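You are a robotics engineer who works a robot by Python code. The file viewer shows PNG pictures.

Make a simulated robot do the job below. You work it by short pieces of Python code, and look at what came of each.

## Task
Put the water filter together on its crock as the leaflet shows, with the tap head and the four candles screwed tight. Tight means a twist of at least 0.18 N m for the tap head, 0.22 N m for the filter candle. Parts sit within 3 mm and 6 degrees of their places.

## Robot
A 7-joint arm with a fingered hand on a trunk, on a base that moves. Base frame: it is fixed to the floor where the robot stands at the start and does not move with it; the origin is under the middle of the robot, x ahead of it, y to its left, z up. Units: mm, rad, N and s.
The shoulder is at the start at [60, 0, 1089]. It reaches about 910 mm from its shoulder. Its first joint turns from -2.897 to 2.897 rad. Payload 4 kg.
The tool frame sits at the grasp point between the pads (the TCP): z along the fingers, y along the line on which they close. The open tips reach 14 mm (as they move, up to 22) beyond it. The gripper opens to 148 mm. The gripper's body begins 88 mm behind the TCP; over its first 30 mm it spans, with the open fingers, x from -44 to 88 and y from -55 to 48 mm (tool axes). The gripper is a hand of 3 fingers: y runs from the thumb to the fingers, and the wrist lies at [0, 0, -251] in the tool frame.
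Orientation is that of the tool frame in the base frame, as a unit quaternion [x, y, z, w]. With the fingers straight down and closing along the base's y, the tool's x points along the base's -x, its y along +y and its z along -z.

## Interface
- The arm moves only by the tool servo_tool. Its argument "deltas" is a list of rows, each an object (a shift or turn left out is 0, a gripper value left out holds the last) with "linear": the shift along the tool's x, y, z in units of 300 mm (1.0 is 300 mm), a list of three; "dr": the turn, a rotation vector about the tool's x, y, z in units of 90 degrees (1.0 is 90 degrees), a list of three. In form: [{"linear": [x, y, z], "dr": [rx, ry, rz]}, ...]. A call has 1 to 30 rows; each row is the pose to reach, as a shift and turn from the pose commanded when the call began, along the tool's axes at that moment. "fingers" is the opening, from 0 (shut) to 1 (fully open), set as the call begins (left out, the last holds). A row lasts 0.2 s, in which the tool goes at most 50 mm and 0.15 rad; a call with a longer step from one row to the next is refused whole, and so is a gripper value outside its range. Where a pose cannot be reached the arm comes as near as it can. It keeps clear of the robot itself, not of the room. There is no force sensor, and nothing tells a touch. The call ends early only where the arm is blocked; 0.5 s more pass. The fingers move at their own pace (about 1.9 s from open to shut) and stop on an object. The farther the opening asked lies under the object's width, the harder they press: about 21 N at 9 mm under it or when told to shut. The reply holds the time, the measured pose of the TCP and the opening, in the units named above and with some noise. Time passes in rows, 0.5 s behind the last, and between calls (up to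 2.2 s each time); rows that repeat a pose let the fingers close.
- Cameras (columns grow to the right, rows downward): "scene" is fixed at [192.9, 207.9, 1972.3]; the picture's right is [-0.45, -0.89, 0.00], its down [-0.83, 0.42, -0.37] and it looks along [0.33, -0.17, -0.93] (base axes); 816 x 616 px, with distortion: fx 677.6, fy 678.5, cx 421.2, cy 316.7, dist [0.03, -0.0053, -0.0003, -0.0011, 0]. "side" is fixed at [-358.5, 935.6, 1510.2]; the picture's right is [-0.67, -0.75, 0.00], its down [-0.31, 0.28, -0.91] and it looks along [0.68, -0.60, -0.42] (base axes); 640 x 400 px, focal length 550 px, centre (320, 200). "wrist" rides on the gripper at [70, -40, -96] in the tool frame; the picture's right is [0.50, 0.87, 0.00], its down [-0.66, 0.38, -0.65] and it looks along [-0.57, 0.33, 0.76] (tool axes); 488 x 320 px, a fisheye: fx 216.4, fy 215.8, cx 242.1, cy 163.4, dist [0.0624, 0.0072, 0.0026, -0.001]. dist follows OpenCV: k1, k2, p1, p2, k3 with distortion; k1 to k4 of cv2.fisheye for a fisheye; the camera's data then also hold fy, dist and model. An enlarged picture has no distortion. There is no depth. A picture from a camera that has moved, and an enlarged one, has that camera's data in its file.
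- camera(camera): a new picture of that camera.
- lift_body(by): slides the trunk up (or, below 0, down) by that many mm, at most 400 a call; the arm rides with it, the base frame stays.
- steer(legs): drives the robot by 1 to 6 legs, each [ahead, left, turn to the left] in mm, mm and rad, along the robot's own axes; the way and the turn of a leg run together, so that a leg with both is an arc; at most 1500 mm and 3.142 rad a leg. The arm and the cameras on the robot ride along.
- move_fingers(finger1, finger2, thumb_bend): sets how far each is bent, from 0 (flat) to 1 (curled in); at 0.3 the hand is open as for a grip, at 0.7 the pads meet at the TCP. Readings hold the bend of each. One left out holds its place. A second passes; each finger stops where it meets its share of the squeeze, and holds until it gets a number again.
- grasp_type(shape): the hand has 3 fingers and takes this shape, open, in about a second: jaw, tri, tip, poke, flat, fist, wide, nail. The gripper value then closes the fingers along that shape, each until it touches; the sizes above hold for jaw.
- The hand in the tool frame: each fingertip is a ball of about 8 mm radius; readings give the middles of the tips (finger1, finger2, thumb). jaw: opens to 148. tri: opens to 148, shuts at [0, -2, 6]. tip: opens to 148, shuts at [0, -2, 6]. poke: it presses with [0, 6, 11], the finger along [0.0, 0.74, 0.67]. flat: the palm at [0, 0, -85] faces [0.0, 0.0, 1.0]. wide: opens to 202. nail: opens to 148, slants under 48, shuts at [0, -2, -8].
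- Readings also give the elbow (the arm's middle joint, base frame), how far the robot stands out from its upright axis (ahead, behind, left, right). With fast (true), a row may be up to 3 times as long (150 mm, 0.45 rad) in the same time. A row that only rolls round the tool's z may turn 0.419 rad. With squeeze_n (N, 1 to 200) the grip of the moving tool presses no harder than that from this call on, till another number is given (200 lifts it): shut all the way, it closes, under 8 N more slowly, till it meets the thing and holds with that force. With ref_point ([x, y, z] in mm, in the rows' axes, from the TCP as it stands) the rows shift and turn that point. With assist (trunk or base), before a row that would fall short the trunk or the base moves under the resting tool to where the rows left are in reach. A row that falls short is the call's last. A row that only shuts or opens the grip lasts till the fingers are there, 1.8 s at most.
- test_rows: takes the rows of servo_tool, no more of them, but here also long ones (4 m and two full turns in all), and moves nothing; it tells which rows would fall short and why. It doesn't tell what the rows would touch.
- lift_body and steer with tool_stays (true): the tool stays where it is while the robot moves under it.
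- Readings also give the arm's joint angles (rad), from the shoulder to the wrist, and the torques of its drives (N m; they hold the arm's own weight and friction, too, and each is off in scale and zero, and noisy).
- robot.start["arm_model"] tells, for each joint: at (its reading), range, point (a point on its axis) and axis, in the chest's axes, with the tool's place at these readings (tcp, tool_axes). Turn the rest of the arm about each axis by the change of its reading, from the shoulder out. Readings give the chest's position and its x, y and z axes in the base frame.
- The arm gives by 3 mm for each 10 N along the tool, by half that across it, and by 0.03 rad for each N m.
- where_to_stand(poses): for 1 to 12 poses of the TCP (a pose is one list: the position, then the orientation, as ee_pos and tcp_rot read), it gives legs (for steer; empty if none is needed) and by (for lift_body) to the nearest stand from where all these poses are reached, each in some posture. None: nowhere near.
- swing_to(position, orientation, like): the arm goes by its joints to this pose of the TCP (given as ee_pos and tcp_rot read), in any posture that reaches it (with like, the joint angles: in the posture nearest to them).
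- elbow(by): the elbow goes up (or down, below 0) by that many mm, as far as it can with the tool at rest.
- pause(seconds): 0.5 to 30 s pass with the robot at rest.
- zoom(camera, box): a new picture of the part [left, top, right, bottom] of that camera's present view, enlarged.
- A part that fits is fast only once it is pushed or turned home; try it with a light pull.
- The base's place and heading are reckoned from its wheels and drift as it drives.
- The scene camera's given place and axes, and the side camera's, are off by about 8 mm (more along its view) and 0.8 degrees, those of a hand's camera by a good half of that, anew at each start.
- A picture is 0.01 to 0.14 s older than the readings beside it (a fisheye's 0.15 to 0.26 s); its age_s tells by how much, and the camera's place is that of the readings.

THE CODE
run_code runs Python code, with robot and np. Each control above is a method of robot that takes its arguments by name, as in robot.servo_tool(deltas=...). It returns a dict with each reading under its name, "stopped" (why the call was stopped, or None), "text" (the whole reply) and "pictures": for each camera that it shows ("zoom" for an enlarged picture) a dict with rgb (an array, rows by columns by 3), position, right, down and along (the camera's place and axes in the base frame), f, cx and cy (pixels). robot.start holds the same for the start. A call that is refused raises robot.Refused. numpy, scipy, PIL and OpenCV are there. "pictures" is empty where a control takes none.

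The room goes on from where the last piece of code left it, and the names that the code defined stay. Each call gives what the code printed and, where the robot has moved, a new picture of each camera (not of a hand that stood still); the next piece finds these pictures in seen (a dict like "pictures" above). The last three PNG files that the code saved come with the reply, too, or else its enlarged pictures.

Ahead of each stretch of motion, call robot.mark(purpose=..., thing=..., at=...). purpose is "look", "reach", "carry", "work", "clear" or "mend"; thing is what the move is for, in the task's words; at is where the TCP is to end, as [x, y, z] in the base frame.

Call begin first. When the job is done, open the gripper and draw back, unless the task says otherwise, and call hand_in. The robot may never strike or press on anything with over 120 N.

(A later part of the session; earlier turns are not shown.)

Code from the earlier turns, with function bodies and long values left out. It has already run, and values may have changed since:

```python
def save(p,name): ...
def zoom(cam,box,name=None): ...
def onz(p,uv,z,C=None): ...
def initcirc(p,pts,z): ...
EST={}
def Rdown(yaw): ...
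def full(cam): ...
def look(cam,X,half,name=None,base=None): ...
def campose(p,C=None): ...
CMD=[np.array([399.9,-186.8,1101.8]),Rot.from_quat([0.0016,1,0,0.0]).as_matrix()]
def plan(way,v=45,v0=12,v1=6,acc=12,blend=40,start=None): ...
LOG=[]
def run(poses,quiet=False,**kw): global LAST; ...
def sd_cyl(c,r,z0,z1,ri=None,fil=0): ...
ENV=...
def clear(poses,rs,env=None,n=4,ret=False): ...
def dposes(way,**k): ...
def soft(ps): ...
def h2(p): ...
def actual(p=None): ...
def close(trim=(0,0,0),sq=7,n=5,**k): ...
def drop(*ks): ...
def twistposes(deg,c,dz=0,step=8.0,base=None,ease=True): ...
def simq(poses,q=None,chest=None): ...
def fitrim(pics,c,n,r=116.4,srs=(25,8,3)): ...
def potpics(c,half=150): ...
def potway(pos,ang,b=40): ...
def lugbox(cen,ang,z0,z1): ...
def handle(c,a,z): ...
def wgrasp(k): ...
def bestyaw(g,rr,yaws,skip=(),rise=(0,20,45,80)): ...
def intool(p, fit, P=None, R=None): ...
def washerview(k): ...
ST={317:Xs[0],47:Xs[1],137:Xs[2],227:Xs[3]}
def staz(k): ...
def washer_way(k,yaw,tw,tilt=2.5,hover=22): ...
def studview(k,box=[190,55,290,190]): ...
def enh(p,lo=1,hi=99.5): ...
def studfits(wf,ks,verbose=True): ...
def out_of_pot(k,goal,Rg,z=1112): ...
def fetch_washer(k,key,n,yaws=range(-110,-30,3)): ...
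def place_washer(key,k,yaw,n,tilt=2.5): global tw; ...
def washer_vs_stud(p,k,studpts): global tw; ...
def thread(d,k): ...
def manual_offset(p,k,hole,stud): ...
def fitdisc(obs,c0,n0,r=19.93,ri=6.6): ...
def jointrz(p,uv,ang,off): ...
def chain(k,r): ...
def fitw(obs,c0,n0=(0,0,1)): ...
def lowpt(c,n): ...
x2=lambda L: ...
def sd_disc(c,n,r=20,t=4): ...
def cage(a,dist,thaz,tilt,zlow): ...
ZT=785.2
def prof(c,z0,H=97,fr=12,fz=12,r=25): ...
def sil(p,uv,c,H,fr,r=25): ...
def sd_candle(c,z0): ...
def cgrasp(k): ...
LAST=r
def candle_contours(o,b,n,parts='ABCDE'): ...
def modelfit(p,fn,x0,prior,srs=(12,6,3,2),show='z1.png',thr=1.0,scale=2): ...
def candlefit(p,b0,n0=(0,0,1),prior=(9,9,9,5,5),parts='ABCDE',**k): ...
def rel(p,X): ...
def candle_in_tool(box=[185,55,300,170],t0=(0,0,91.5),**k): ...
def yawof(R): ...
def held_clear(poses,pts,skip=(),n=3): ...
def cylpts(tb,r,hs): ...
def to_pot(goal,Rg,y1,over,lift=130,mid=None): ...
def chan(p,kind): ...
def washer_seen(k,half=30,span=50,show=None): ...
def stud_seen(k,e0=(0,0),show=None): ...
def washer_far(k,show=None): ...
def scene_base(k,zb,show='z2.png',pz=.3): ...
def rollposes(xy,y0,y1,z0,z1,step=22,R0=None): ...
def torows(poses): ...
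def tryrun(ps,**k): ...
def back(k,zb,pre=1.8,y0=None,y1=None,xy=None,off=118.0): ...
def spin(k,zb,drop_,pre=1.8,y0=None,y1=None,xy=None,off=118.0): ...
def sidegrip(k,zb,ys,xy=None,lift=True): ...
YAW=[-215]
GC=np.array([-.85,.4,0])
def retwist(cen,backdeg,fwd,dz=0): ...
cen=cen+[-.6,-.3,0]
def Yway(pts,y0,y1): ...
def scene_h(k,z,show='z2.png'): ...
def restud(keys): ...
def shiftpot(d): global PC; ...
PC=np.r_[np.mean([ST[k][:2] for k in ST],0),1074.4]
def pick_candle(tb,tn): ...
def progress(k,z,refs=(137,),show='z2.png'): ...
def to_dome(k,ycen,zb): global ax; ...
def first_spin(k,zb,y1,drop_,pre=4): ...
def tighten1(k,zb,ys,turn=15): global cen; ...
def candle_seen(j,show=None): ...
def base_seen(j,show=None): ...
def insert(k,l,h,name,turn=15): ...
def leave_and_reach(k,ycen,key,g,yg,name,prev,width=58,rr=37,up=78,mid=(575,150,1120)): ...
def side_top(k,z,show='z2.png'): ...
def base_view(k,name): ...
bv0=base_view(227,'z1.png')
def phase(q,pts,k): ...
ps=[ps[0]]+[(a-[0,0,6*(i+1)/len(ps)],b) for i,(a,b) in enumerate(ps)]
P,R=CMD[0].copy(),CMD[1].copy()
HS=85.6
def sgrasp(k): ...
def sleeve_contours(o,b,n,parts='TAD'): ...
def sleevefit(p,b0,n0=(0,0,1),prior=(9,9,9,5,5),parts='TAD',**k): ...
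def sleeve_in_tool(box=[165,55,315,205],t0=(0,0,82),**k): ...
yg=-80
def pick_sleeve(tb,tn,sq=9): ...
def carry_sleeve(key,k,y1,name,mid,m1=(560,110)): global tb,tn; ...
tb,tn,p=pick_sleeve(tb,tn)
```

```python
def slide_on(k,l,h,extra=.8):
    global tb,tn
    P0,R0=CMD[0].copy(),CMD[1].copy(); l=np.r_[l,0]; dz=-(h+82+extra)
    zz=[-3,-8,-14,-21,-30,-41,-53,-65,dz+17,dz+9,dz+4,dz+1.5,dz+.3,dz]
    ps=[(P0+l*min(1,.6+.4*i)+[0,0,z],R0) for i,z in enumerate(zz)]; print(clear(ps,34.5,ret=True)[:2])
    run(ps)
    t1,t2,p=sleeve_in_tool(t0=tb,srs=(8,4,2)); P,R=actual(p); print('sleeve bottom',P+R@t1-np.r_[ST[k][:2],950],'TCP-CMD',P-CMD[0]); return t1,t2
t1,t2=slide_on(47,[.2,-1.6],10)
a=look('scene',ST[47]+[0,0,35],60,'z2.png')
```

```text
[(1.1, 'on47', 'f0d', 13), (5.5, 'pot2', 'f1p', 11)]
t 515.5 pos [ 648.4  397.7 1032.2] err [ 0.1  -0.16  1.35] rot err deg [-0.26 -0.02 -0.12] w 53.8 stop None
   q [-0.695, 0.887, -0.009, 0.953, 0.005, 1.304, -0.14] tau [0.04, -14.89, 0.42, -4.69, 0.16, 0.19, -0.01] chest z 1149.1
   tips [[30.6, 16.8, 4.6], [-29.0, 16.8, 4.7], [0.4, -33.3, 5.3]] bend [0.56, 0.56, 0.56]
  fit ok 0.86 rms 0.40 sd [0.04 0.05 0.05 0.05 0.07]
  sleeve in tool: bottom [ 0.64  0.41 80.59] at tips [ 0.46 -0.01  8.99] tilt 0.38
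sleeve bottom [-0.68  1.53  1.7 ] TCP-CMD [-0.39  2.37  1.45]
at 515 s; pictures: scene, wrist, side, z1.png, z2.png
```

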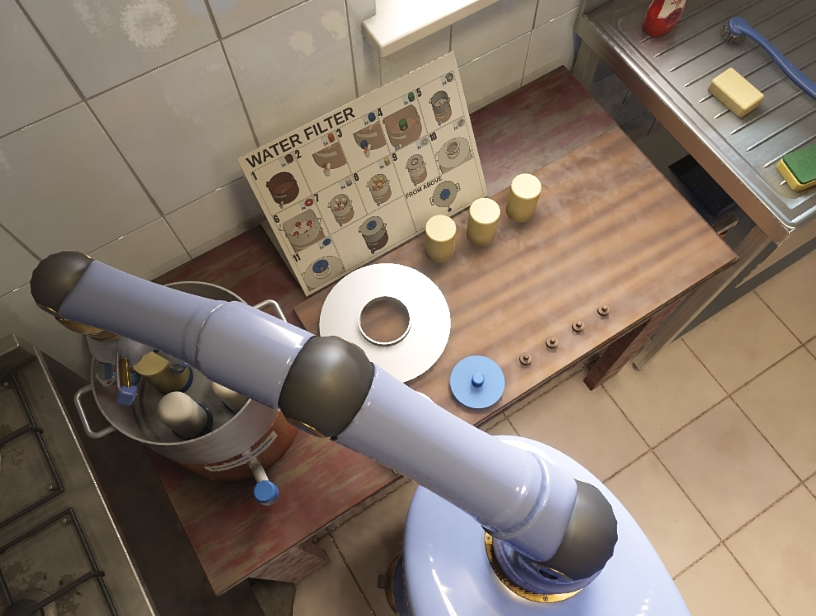

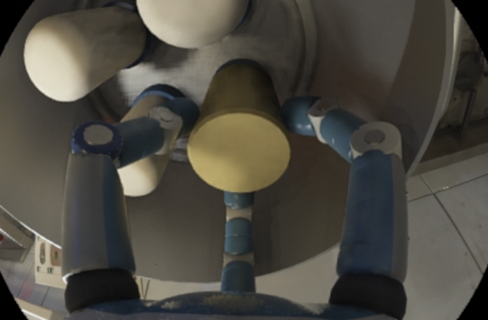

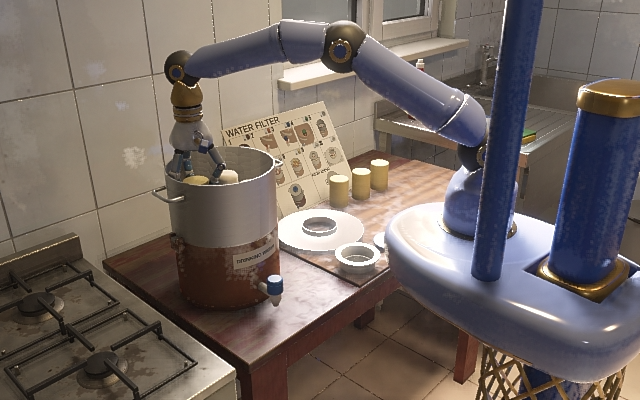

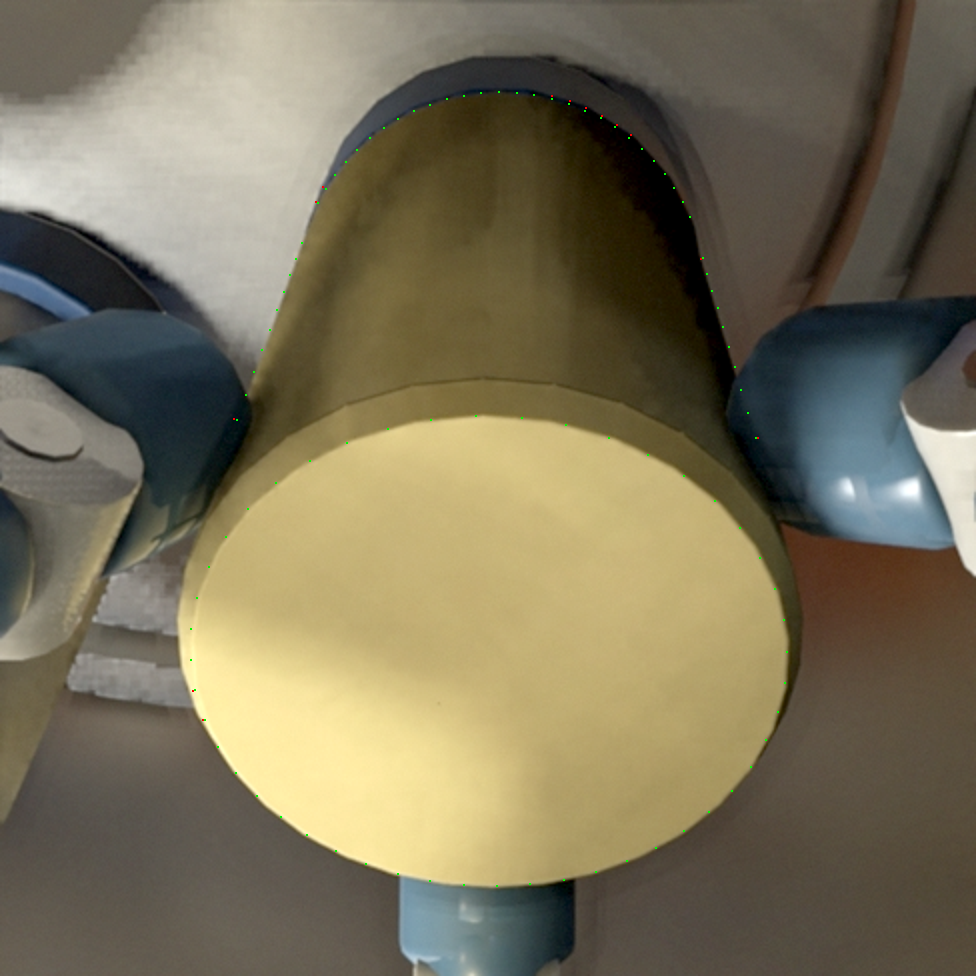

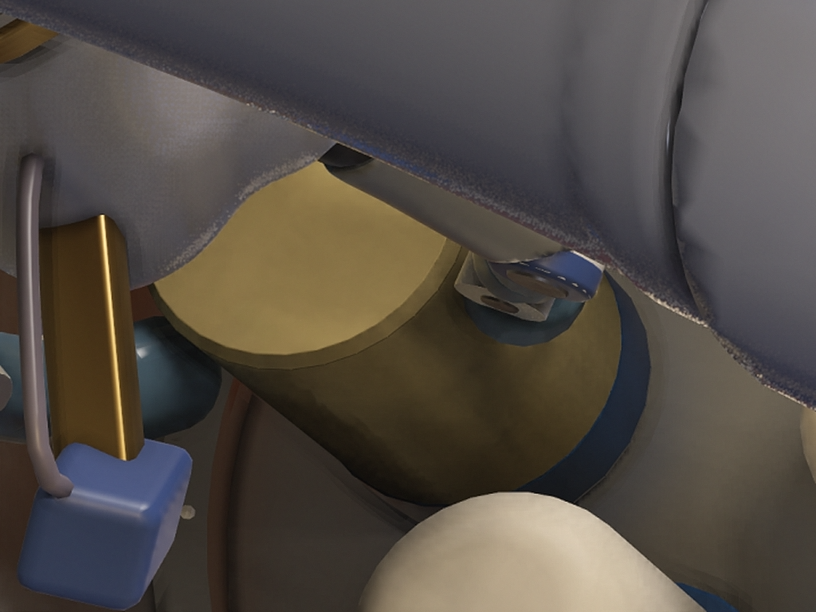

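```python
print({k:np.round(v,1) for k,v in EST.items()})
print({k:np.round(v,1) for k,v in ST.items()})
a=full('scene'); b=full('side'); c=full('wrist')
from PIL import Image
Image.fromarray(a['rgb']).save('scene.png'); Image.fromarray(b['rgb']).save('side.png'); Image.fromarray(c['rgb']).save('wrist.png')
```

```text
{'w4': array([ 478.6, -332.7,  796.7,   19.9]), 'w3': array([ 472.7, -273. ,  796.8,   19.9]), 'w2': array([ 466.8, -213.3,  796.8,   19.9]), 'w1': array([ 460.9, -153.6,  796.8,   19.9]), 'cap': array([460.9, -53.1, 795.9,  49. ]), 'strainer': array([446.7,  91.2, 817.9,  55. ]), 'pot': array([ 664.1, -477.2,  934.4,  118. ]), 'crock': array([608.5, 355.8, 934.6, 117.9]), 'tap': array([440.5, 348.5, 842.8,  13. ]), 'lid': array([638.8,  44.4, 795.4, 121. ]), 'crock_in': array([608.7, 355. , 934.5, 110.7]), 'head': array([ 531.8, -328.4,  814.8]), 'plug': array([ 488.7, -432.1,  808.4]), 'green': array([ 474.7, -492.5,  847.6]), 'knob': array([460.9, -53.2, 816.1]), 'sl1': array([ 731.6, -117.1,  870.8]), 'sl2': array([ 727.2, -207.4,  870.8]), 'sl3': array([ 738.9, -303.4,  870.8]), 'sl4': array([ 556.8, -248.2,  870.8]), 'c1': array([ 634.2, -131.3,  885.2]), 'c2': array([ 642.6, -215.8,  885.2]), 'c3': array([ 655.2, -314.9,  885.2]), 'c4': array([ 549.8, -139.9,  885.2])}
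{317: array([651.6, 317.3, 945.3]), 47: array([648.4, 399.3, 945.3]), 137: array([566.5, 396. , 945.3]), 227: array([569.7, 314.1, 945.3])}
at 515 s; pictures: scene.png, side.png, wrist.png
```

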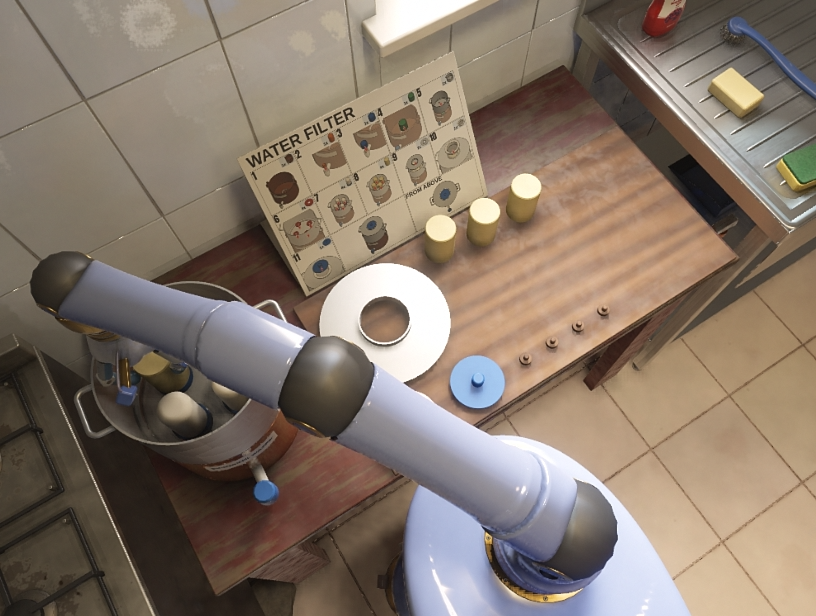

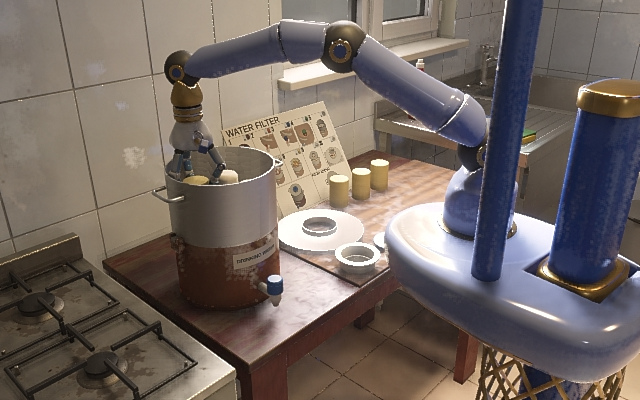

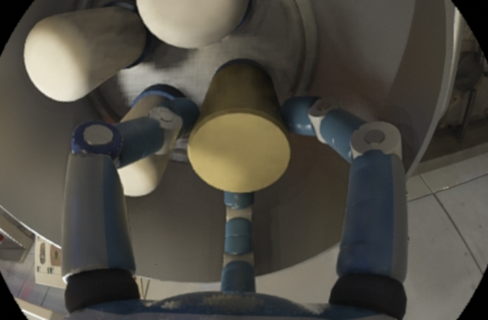

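```python
zoom('scene',[235,40,495,300],'leaf.png')
ENV['on47']=sd_cyl(ST[47],29,932,1035.6)
for key in ['sl1','sl2','sl3']:
    bestyaw(sgrasp(key),39,np.arange(-130,20,4),skip=(key,'tray'))
for w,rr in [(60,38),(62,39),(64,40)]:
    P,R=CMD[0].copy(),CMD[1].copy()
    print(w,clear([(P+[0,0,z],R) for z in (0,5,18,40,70)],rr,ret=True)[:5])
```

```text
[(38.3, np.int64(-62), 'sl2', 'f2d'), (36.3, np.int64(-66), 'sl2', 'f1d'), (35.1, np.int64(-58), 'sl2', 'f2d')]
[(20.7, np.int64(-22), 'sl3', 'f2d'), (18.8, np.int64(-26), 'sl1', 'f0d'), (18.3, np.int64(-18), 'sl3', 'f2d')]
[(43.7, np.int64(-114), 'sl2', 'f2d'), (43.6, np.int64(6), 'sl2', 'f0d'), (41.8, np.int64(10), 'sl2', 'f1d')]
60 [(0.4, 'on47', 'f0d', 0), (4.5, 'pot2', 'f1p', 0), (11.2, 'ha', 'f0m', 0), (24.2, 'on317', 'f2d', 0), (25.9, 'on137', 'f2d', 0)]
62 [(1.4, 'on47', 'f0d', 0), (4.2, 'pot2', 'f1p', 0), (10.6, 'ha', 'f0d', 1), (24.0, 'on317', 'f2d', 0), (25.7, 'on137', 'f2d', 0)]
64 [(2.4, 'on47', 'f0d', 0), (3.9, 'pot2', 'f1p', 0), (9.9, 'ha', 'f0d', 1), (23.7, 'on317', 'f2d', 0), (25.4, 'on137', 'f2d', 0)]
at 515 s; pictures: leaf.png
```

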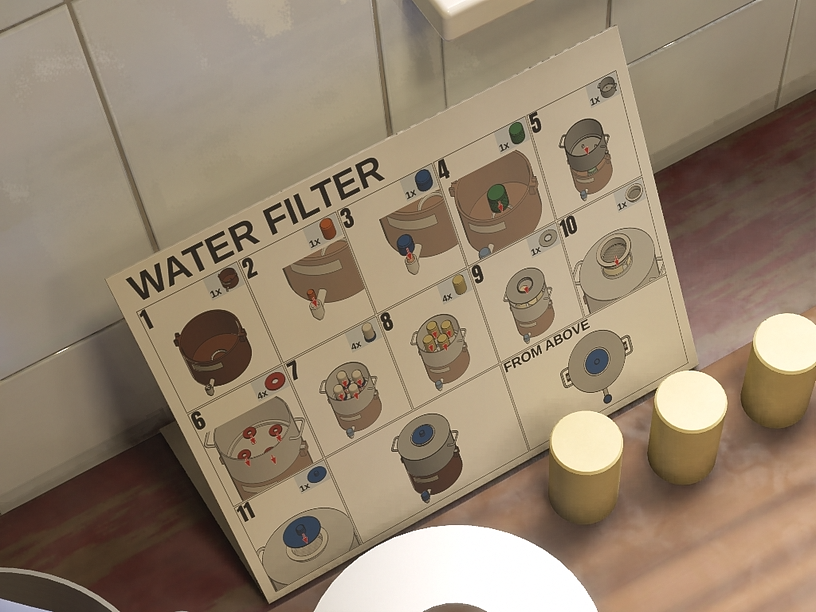

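```python
ENV['on47']=sd_cyl(ST[47],27,932,1035.6)
yg=-62; g=sgrasp('sl1')-Rdown(yg)@np.r_[GC,0] if len(GC)==2 else sgrasp('sl1')-Rdown(yg)@GC
print(GC,g)
leave_and_reach(47,-42.7,'sl1',g,yg,'yellow sleeve 2','yellow sleeve 1',width=63,rr=39.5,up=90,mid=(670,150,1120))
ENV['on47']=sd_cyl(ST[47],29,932,1035.6)
tb,tn,p=sleeve_in_tool(prior=(5,5,2,.2,.2)); save(p,'w.png')
```

```text
[-0.85  0.4   0.  ] [ 730.81 -116.58  867.3 ]
[(3.6, 'on47', 'f0d', 0), (8.4, 'pot2', 'f1m', 0), (14.9, 'ha', 'f0d', 0), (28.0, 'on317', 'f2d', 0)]
q min [-0.69  0.5  -0.17  0.83  0.01  0.85 -0.83] 
q max [ 0.15  0.99 -0.01  1.46  0.16  1.51 -0.14  0.  ] 
max step [0.07 0.09 0.02 0.17 0.01 0.1  0.07]
20
t 521.0 pos [ 730.8 -117.3  866.9] err [-0.01 -0.72 -0.4 ] rot err deg [-0.14  0.22  0.15] w 63.3 stop None
   q [0.143, 0.984, -0.145, 1.318, 0.155, 0.853, -0.82] tau [0.17, -18.14, -0.52, -4.82, -0.01, -0.03, -0.03] chest z 1147.3
   tips [[34.7, 18.8, 5.4], [-34.5, 18.8, 6.4], [0.7, -39.1, 5.3]] bend [0.53, 0.53, 0.53]
  fit ok 0.85 rms 0.34 sd [0.07 0.04 0.05 0.07 0.05]
  sleeve in tool: bottom [-1.37  0.83 82.21] at tips [-1.02  0.22 10.61] tilt 0.56
at 521 s; pictures: scene, wrist, side, z1.png, w.png
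```

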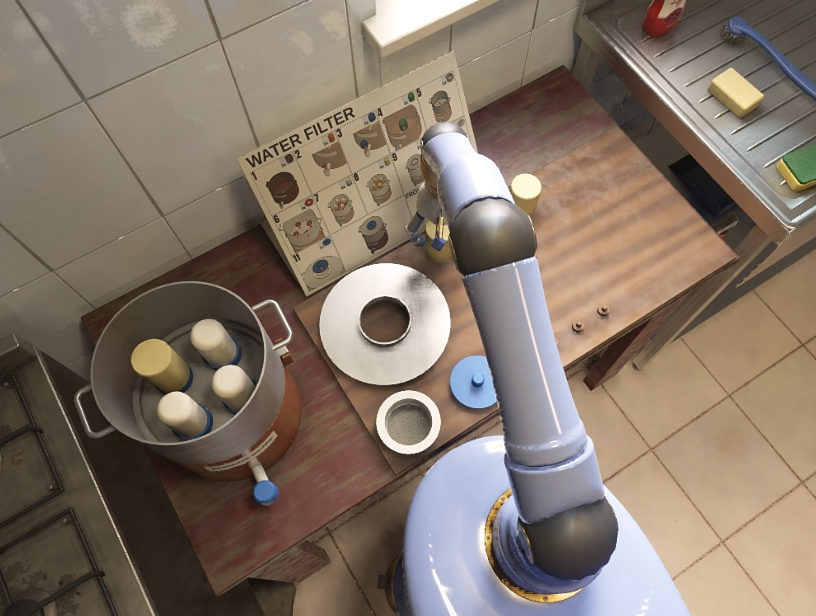

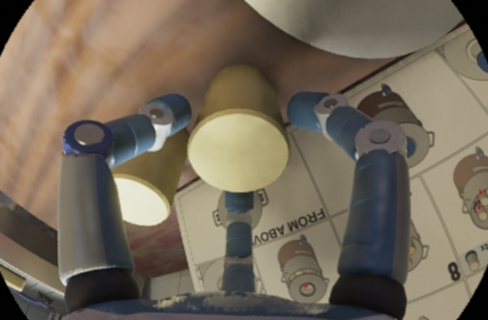

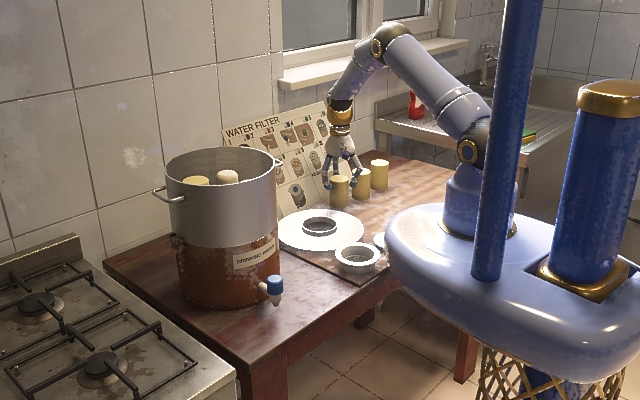

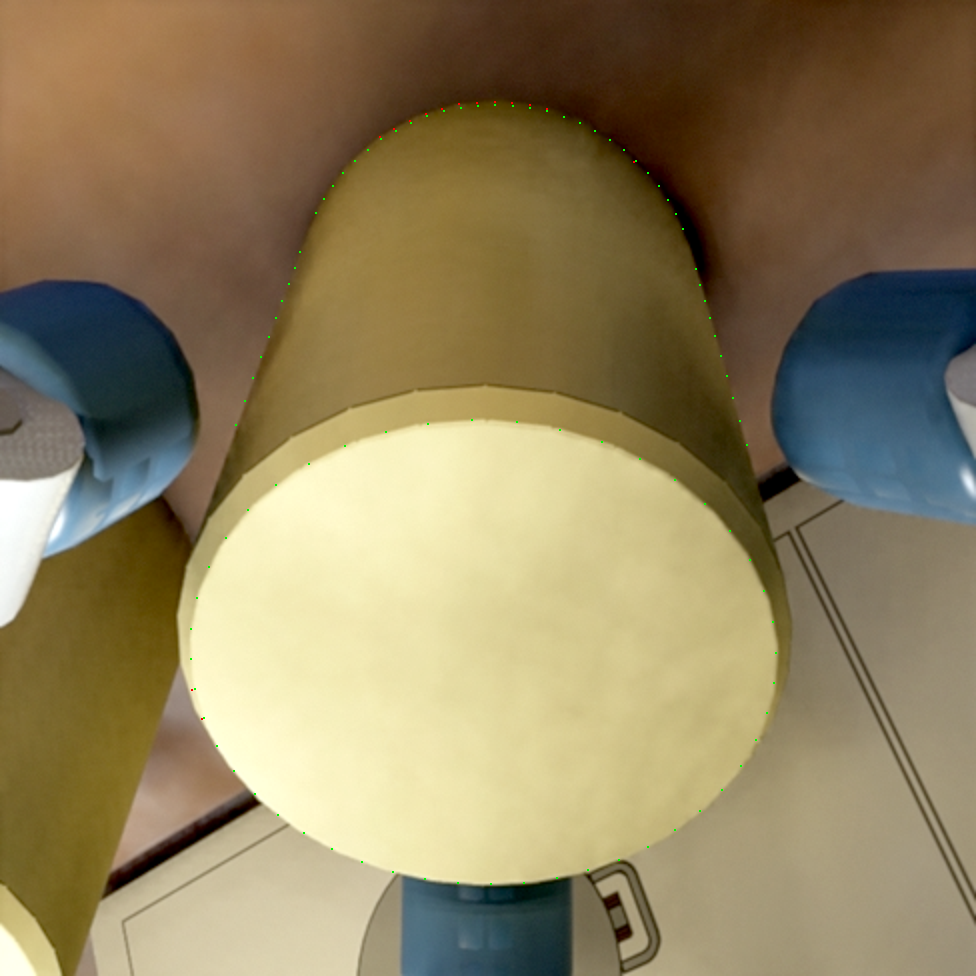

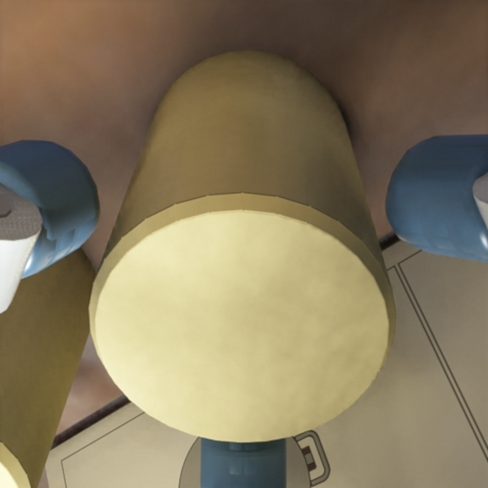

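```python
tb,tn,p=pick_sleeve(tb,tn)
assert 52<LAST['width']<56
p=carry_sleeve('sl1',317,-12.7,'yellow sleeve 2',(650,300),m1=(680,90))
save(p,'w.png')
```

```text
width 52.2
code195:6: RuntimeWarning: invalid value encountered in arccos
  pt=lambda r,h,a:b+np.outer(h+0*a,n)+np.outer(r*np.cos(a),u)+np.outer(r*np.sin(a),w); L=[]; a0=np.arccos(29/D)
  fit ok 0.90 rms 0.42 sd [0.05 0.04 0.05 0.06 0.06]
  sleeve in tool: bottom [-0.53  0.84 80.35] at tips [ 0.   -0.5   8.77] tilt 1.15
[(39.1, 'pot2', 'f1d', 60), (39.1, 'sl2', 'f2d', 0), (52.7, 'leaflet', 'f1d', 0)]
[(16.0, 'on317', 57), (20.1, 'pot2', 51), (24.9, 'on47', 57), (32.7, 'sl2', 0)]
20
q min [-0.51  0.46 -0.16  1.01 -0.06  0.87 -0.82] 
q max [ 0.15  0.96  0.1   1.36  0.16  1.52 -0.74  0.  ] 
max step [0.07 0.08 0.03 0.08 0.02 0.08 0.02]
t 526.7 pos [ 650.7  316.7 1123.9] err [-0.23  0.11  1.55] rot err deg [ 0.1  -0.13 -0.27] w 52.0 stop None
   q [-0.513, 0.654, 0.113, 1.093, -0.072, 1.398, -0.735] tau [0.01, -16.07, 0.63, -6.11, -0.01, -0.01, 0.02] chest z 1149.5
   tips [[29.2, 17.5, 5.8], [-30.3, 16.0, 6.0], [0.1, -33.5, 6.3]] bend [0.56, 0.56, 0.56]
  fit ok 0.94 rms 0.36 sd [0.04 0.04 0.05 0.05 0.06]
  sleeve in tool: bottom [-0.5   0.93 80.35] at tips [-0.05 -0.43  8.77] tilt 1.14
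sleeve bottom - candle top [-0.68  1.82 10.84] axis [-0.01 -0.01  1.  ] TCP-CMD [-0.71  1.9   0.84]
at 527 s; pictures: scene, wrist, side, z1.png, w.png
```

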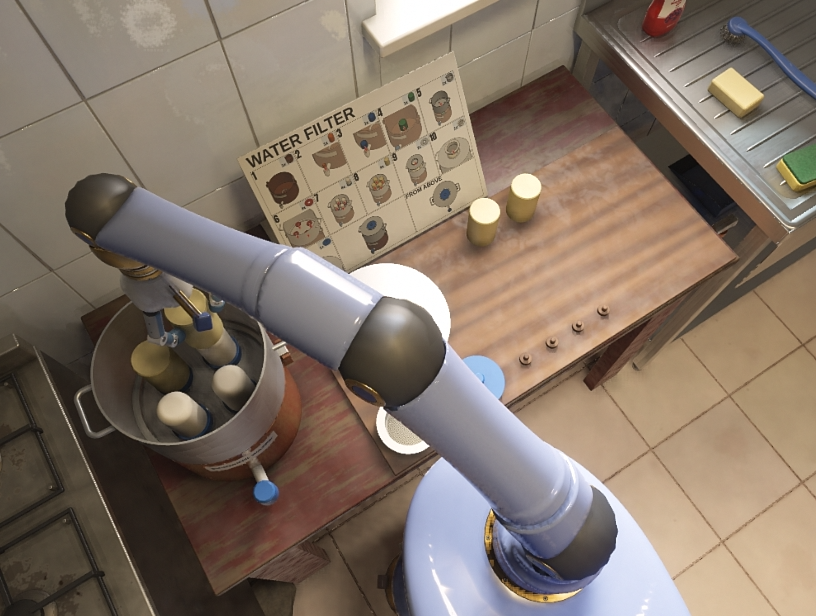

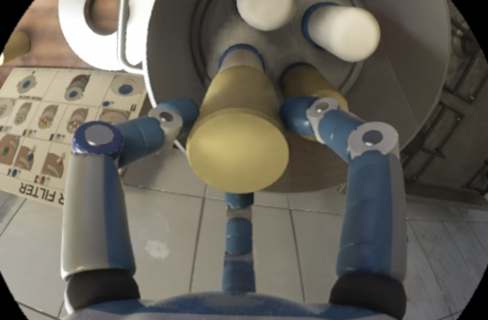

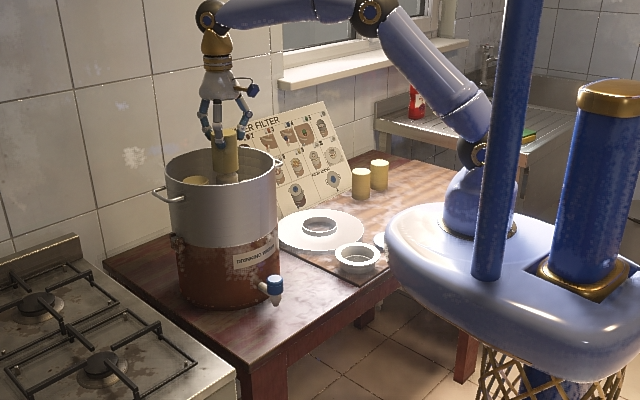

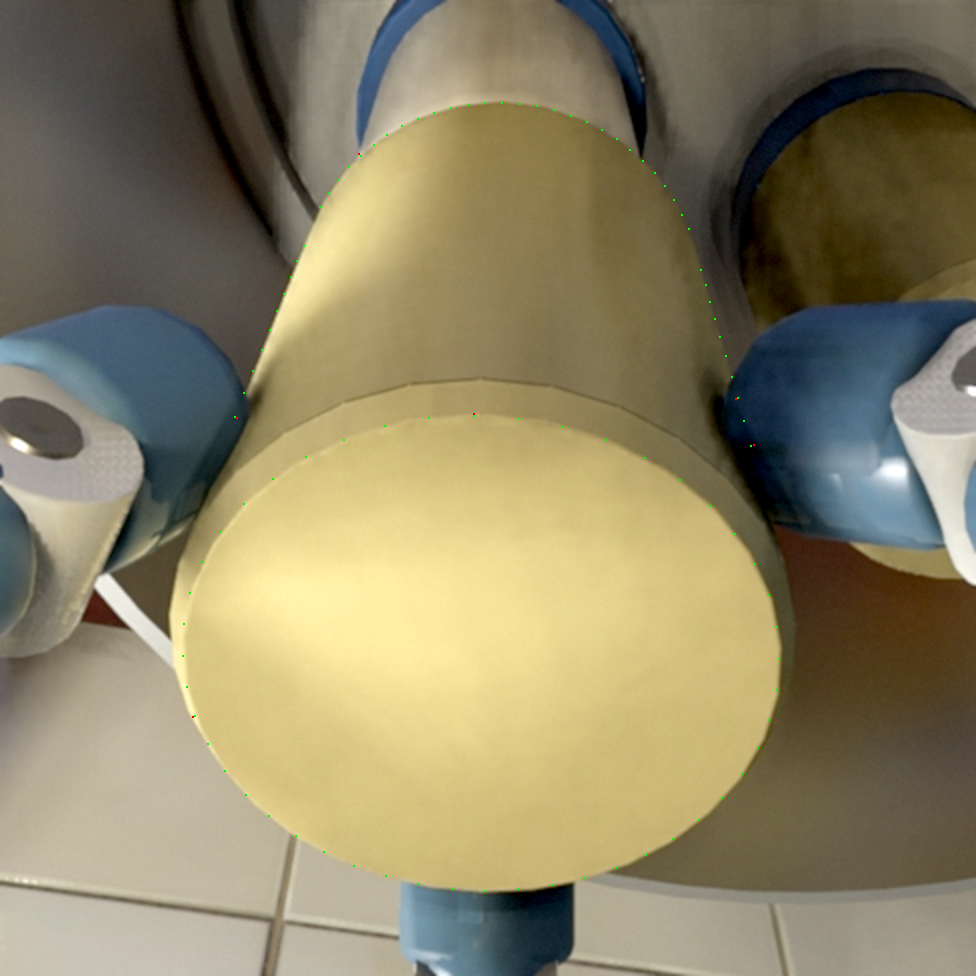

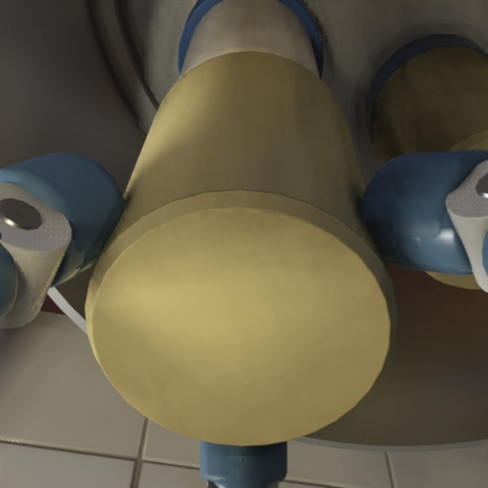

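```python
bb=base_seen(317,show='b.png')
b2=base_seen(137)
```

```text
fit ok 0.93 rms 0.46 sd [0.02 0.02 0.02 0.02 0.02]
  base 317 seen off by [-0.72  1.27  0.  ]
  fit ok 0.97 rms 0.44 sd [0.02 0.02 0.02 0.02 0.02]
  base 137 seen off by [-0.8   1.73 -0.  ]
at 527 s; pictures: b.png
```

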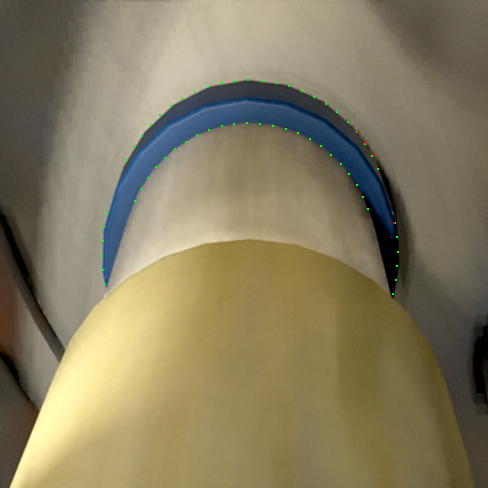

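```python
t1,t2=slide_on(317,[0,-.5],10,extra=.8)
base_seen(137)
```

```text
[(1.4, 'on317', 'f1d', 13), (2.9, 'pot2', 'f2p', 11)]
t 529.7 pos [ 651.1  315.  1032.1] err [ 0.17 -1.09  2.55] rot err deg [ 0.2  -0.25 -0.27] w 52.0 stop None
   q [-0.527, 0.71, 0.075, 1.278, -0.054, 1.152, -0.744] tau [0.91, -13.75, -0.38, -3.86, -0.41, 0.38, 0.0] chest z 1147.7
   tips [[29.5, 16.7, 6.6], [-28.7, 17.9, 5.4], [0.7, -32.3, 6.0]] bend [0.56, 0.56, 0.56]
  fit ok 0.95 rms 0.38 sd [0.04 0.05 0.04 0.05 0.07]
  sleeve in tool: bottom [ 0.39  1.16 79.87] at tips [0.19 0.33 8.28] tilt 0.68
sleeve bottom [-0.1  -0.11  2.41] TCP-CMD [ 0.39 -0.32  2.73]
  fit ok 0.82 rms 0.44 sd [0.03 0.03 0.02 0.02 0.02]
  base 137 seen off by [-0.11  0.77  0.  ]
at 530 s; pictures: scene, wrist, side, z1.png
```

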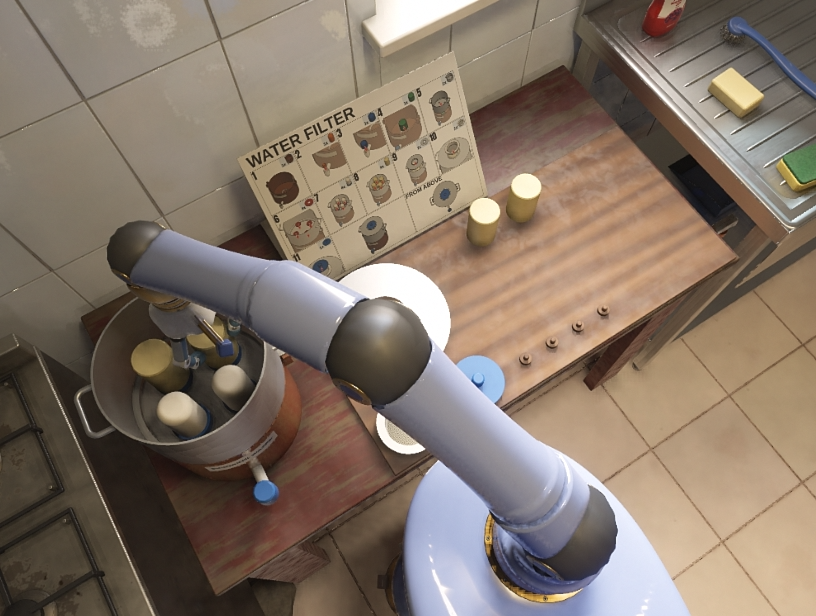

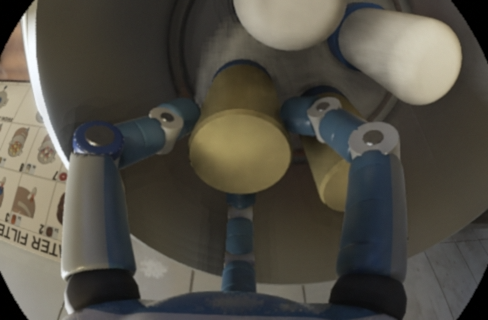

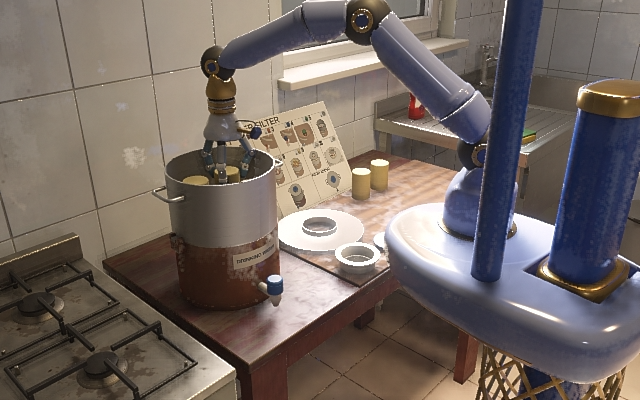

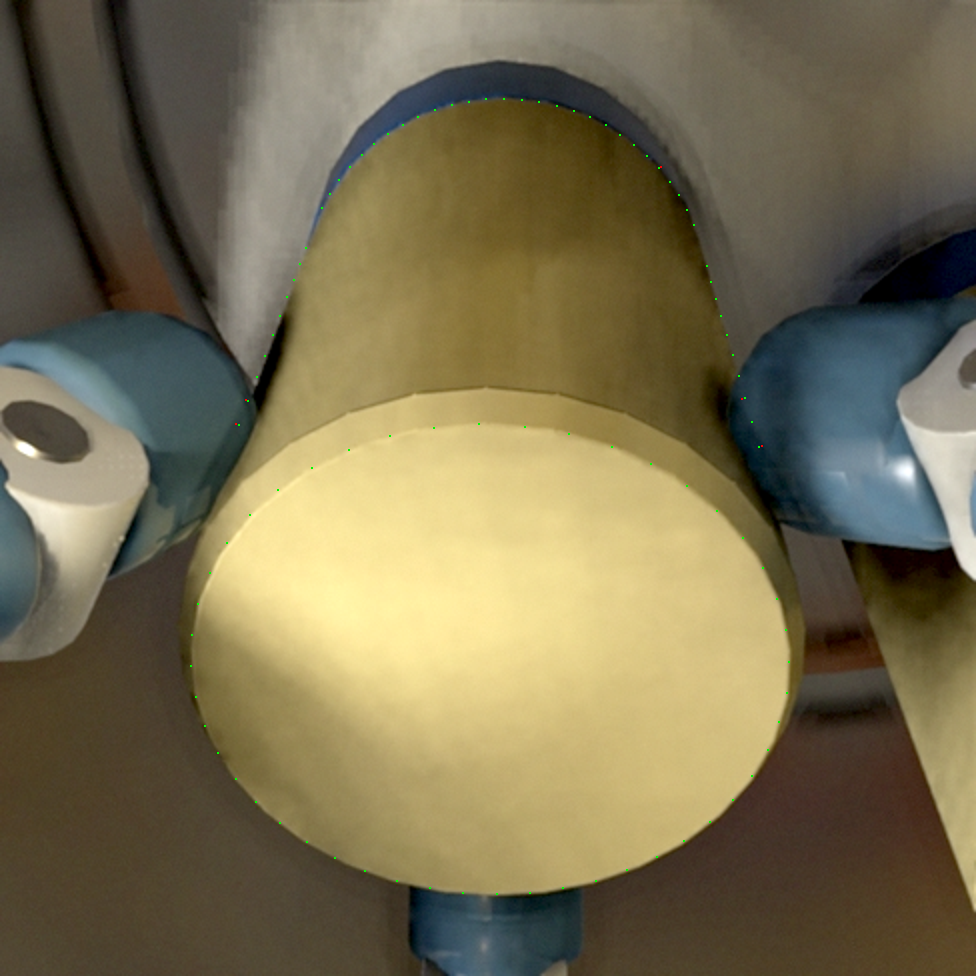

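```python
for c0,c1,r in LOG[-8:]: print(np.round(c0,1),r['ee_pos'],r['joint torques'],r['width'])
look('side',np.r_[650,360,1040],75,'s.png'); look('scene',np.r_[650,360,1000],90,'c.png'); zoom('wrist',[200,40,300,140],'w.png')
```

```text
[ 556.2 -247.4  867.3] [556.3, -249.1, 867.2] [0.13, -14.85, -1.41, -3.68, 0.01, -0.03, -0.01] 61.2
[ 555.8 -246.1  867.3] [555.1, -247.2, 867.9] [0.13, -14.41, -1.43, -4.12, -0.03, 0.06, -0.01] 53.9
[ 648.1  399.5 1123.6] [648.4, 398.5, 1123.2] [0.29, -18.37, 0.01, -5.82, 0.02, -0.02, -0.03] 53.7
[ 648.3  397.9 1030.8] [648.4, 397.7, 1032.2] [0.04, -14.89, 0.42, -4.69, 0.16, 0.19, -0.01] 53.8
[ 730.8 -116.6  867.3] [730.8, -117.3, 866.9] [0.17, -18.14, -0.52, -4.82, -0.01, -0.03, -0.03] 63.3
[ 730.7 -116.8  867.3] [730.8, -117.3, 867.0] [0.16, -17.82, -0.75, -5.13, -0.05, 0.04, 0.01] 52.2
[ 650.9  316.6 1122.4] [650.7, 316.7, 1123.9] [0.01, -16.07, 0.63, -6.11, -0.01, -0.01, 0.02] 52.0
[ 650.9  316.1 1029.6] [651.1, 315.0, 1032.1] [0.91, -13.75, -0.38, -3.86, -0.41, 0.38, 0.0] 52.0
at 530 s; pictures: s.png, c.png, w.png
```

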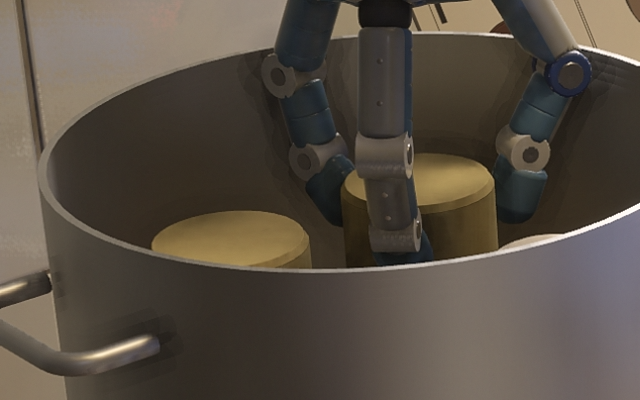

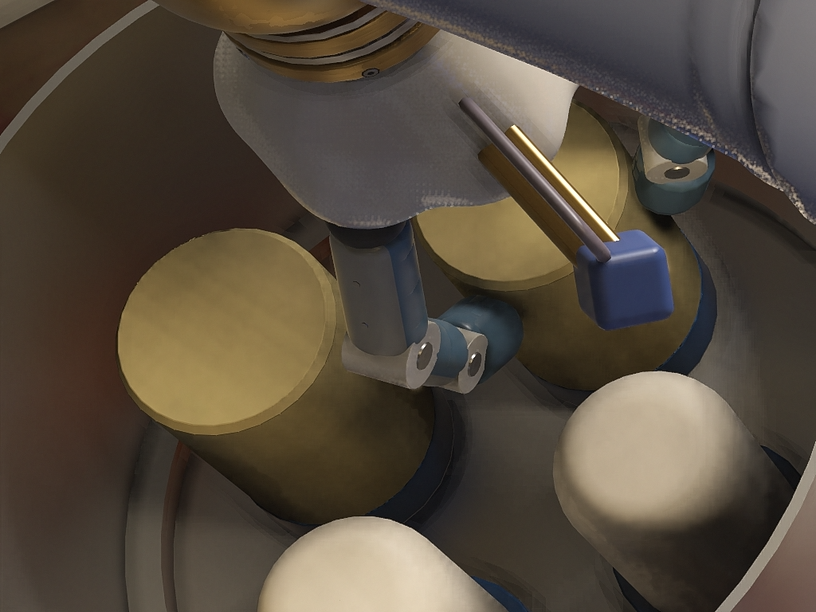

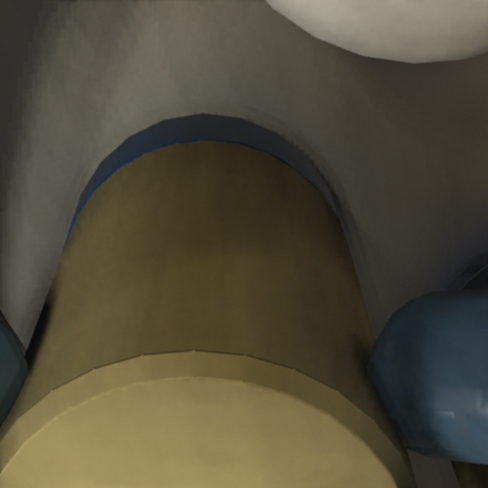

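```python
ps_=look('side',np.r_[650,360,1035],55); pc_=look('scene',np.r_[650,360,1035],75)
for k in (47,317):
    for nm,p in (('side',ps_),('scene',pc_)):
        def fn(v): 
            a=np.linspace(0,2*np.pi,60,endpoint=False); return [np.c_[v[0]+26.95*np.cos(a),v[1]+26.95*np.sin(a),v[2]+0*a]]
        x=modelfit(p,fn,[*ST[k][:2],1036],(.02,.02,5) if nm=='side' else (3,3,.02),srs=(6,4,2),show='f%s%d.png'%(nm,k),scale=1)
        print(k,nm,x-[*ST[k][:2],1035.6])
q=zoom('wrist',[205,45,285,125]); P,R=actual(q)
b,n=sleevefit(q,P+R@t1,-R[:,2],srs=(6,3,2),show=None); print(b,n)
bb,nn=candlefit(q,np.r_[b[:2],932],prior=(.02,.02,5,.05,.05),parts='A',srs=(8,4,2),show='b.png'); print(bb,b[2]-bb[2])
```

```text
fit ok 0.83 rms 0.38 sd [0.01 0.04 0.02]
47 side [-0.   -0.3   0.55]
  fit ok 0.90 rms 0.44 sd [0.02 0.03 0.01]
47 scene [ 0.33 -0.2   0.4 ]
  fit ok 0.82 rms 0.58 sd [0.01 0.08 0.06]
317 side [-0.  -1.   0.4]
  fit ok 0.78 rms 0.41 sd [0.04 0.03 0.01]
317 scene [-0.16 -0.68  0.4 ]
  fit ok 0.53 rms 0.39 sd [0.03 0.03 0.14 0.06 0.06]
[651.71 317.32 951.29] [-0.   -0.01  1.  ]
  fit ok 0.58 rms 0.58 sd [0.01 0.01 0.16 0.02 0.02]
[651.71 317.32 931.66] 19.63293764269133
at 530 s; pictures: fside317.png, fscene317.png, b.png
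```

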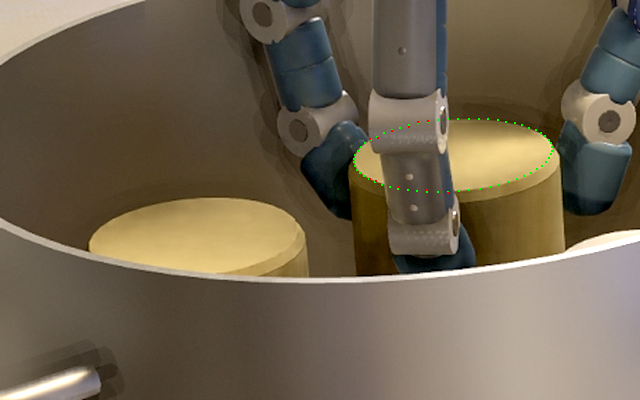

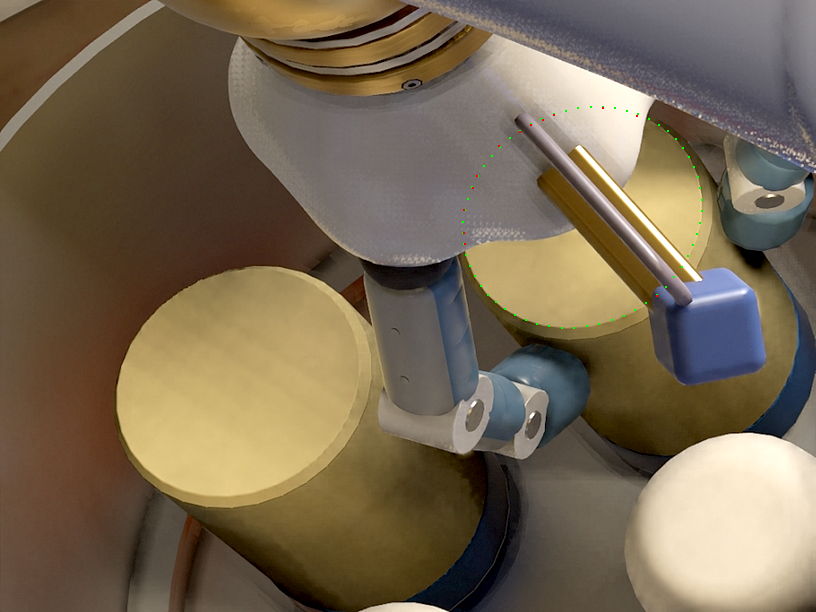

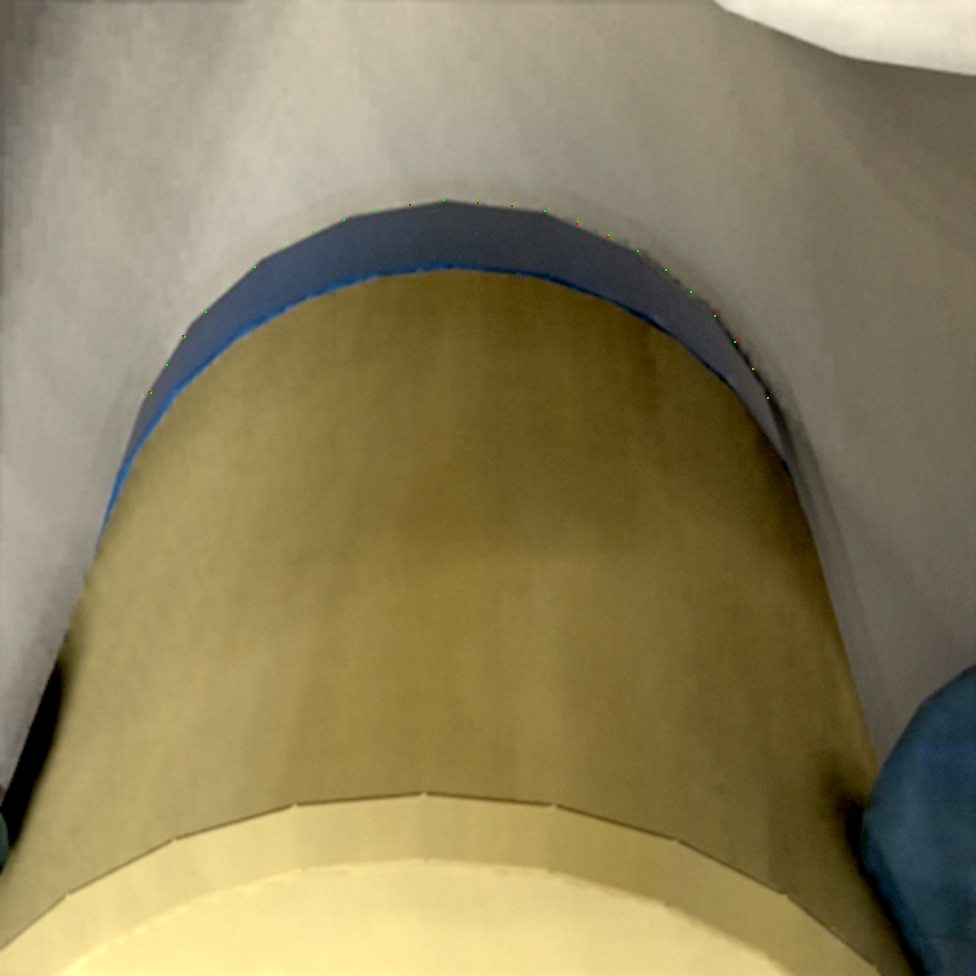

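```python
for y in range(-40,50,10):
    env={k:v for k,v in ENV.items() if k not in ('sl2','tray')}
    print(y,clear([(sgrasp('sl2')+[0,0,z],Rdown(y)) for z in (0,20,45,80)],39.5,env=env,ret=True)[:2])
```

```text
-40 [(33.8, 'sl3', 'f2d', 0), (53.4, 'leaflet', 'f1d', 0)]
-30 [(26.1, 'sl3', 'f2d', 0), (52.2, 'leaflet', 'f1d', 0)]
-20 [(19.2, 'sl3', 'f2d', 0), (52.2, 'leaflet', 'f1d', 0)]
-10 [(13.8, 'sl3', 'f2d', 0), (53.3, 'leaflet', 'f1d', 0)]
0 [(10.6, 'sl3', 'f2d', 0), (55.5, 'leaflet', 'f1d', 0)]
10 [(10.1, 'sl3', 'f2d', 0), (58.8, 'leaflet', 'f1d', 0)]
20 [(12.3, 'sl3', 'f2d', 0), (62.9, 'leaflet', 'f1d', 0)]
30 [(16.9, 'sl3', 'f2d', 0), (67.9, 'leaflet', 'f1d', 0)]
40 [(23.3, 'sl3', 'f2d', 0), (68.6, 'leaflet', 'f2d', 0)]
at 530 s; pictures: none, as the robot has not moved
```

```python
ENV['on317']=sd_cyl(ST[317],27,932,1035.6)
yg=-14; g=sgrasp('sl2')-Rdown(yg)@GC
leave_and_reach(317,-12.7,'sl2',g,yg,'yellow sleeve 3','yellow sleeve 2',width=63,rr=39.5,up=90,mid=(675,60,1110))
ENV['on317']=sd_cyl(ST[317],29,932,1035.6)
tb,tn,p=sleeve_in_tool(prior=(5,5,2,.2,.2))
```

```text
[(3.7, 'on317', 'f1d', 0), (7.8, 'pot2', 'f2m', 0), (16.0, 'sl3', 'f2d', 60), (18.5, 'hb', 'f2d', 0)]
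q min [-0.54  0.45 -0.05  1.13 -0.05  0.92 -1.74] 
q max [ 0.36  1.05  0.08  1.47  0.05  1.4  -0.74  0.  ] 
max step [0.08 0.09 0.02 0.11 0.01 0.1  0.1 ]
20
t 535.3 pos [ 725.  -209.   866.9] err [-1.26 -1.42 -0.4 ] rot err deg [-0.13 -0.1   0.22] w 63.3 stop None
   q [0.368, 1.042, -0.033, 1.183, 0.033, 0.913, -1.738] tau [0.17, -19.01, -0.03, -5.16, -0.05, -0.04, 0.0] chest z 1148.8
   tips [[34.0, 20.3, 6.4], [-34.3, 20.5, 5.9], [-0.2, -38.5, 6.2]] bend [0.53, 0.53, 0.53]
  fit ok 0.94 rms 0.28 sd [0.04 0.04 0.05 0.05 0.05]
  sleeve in tool: bottom [-1.79  0.41 84.21] at tips [-1.64  0.3  12.61] tilt 0.15
at 535 s; pictures: scene, wrist, side, z1.png
```

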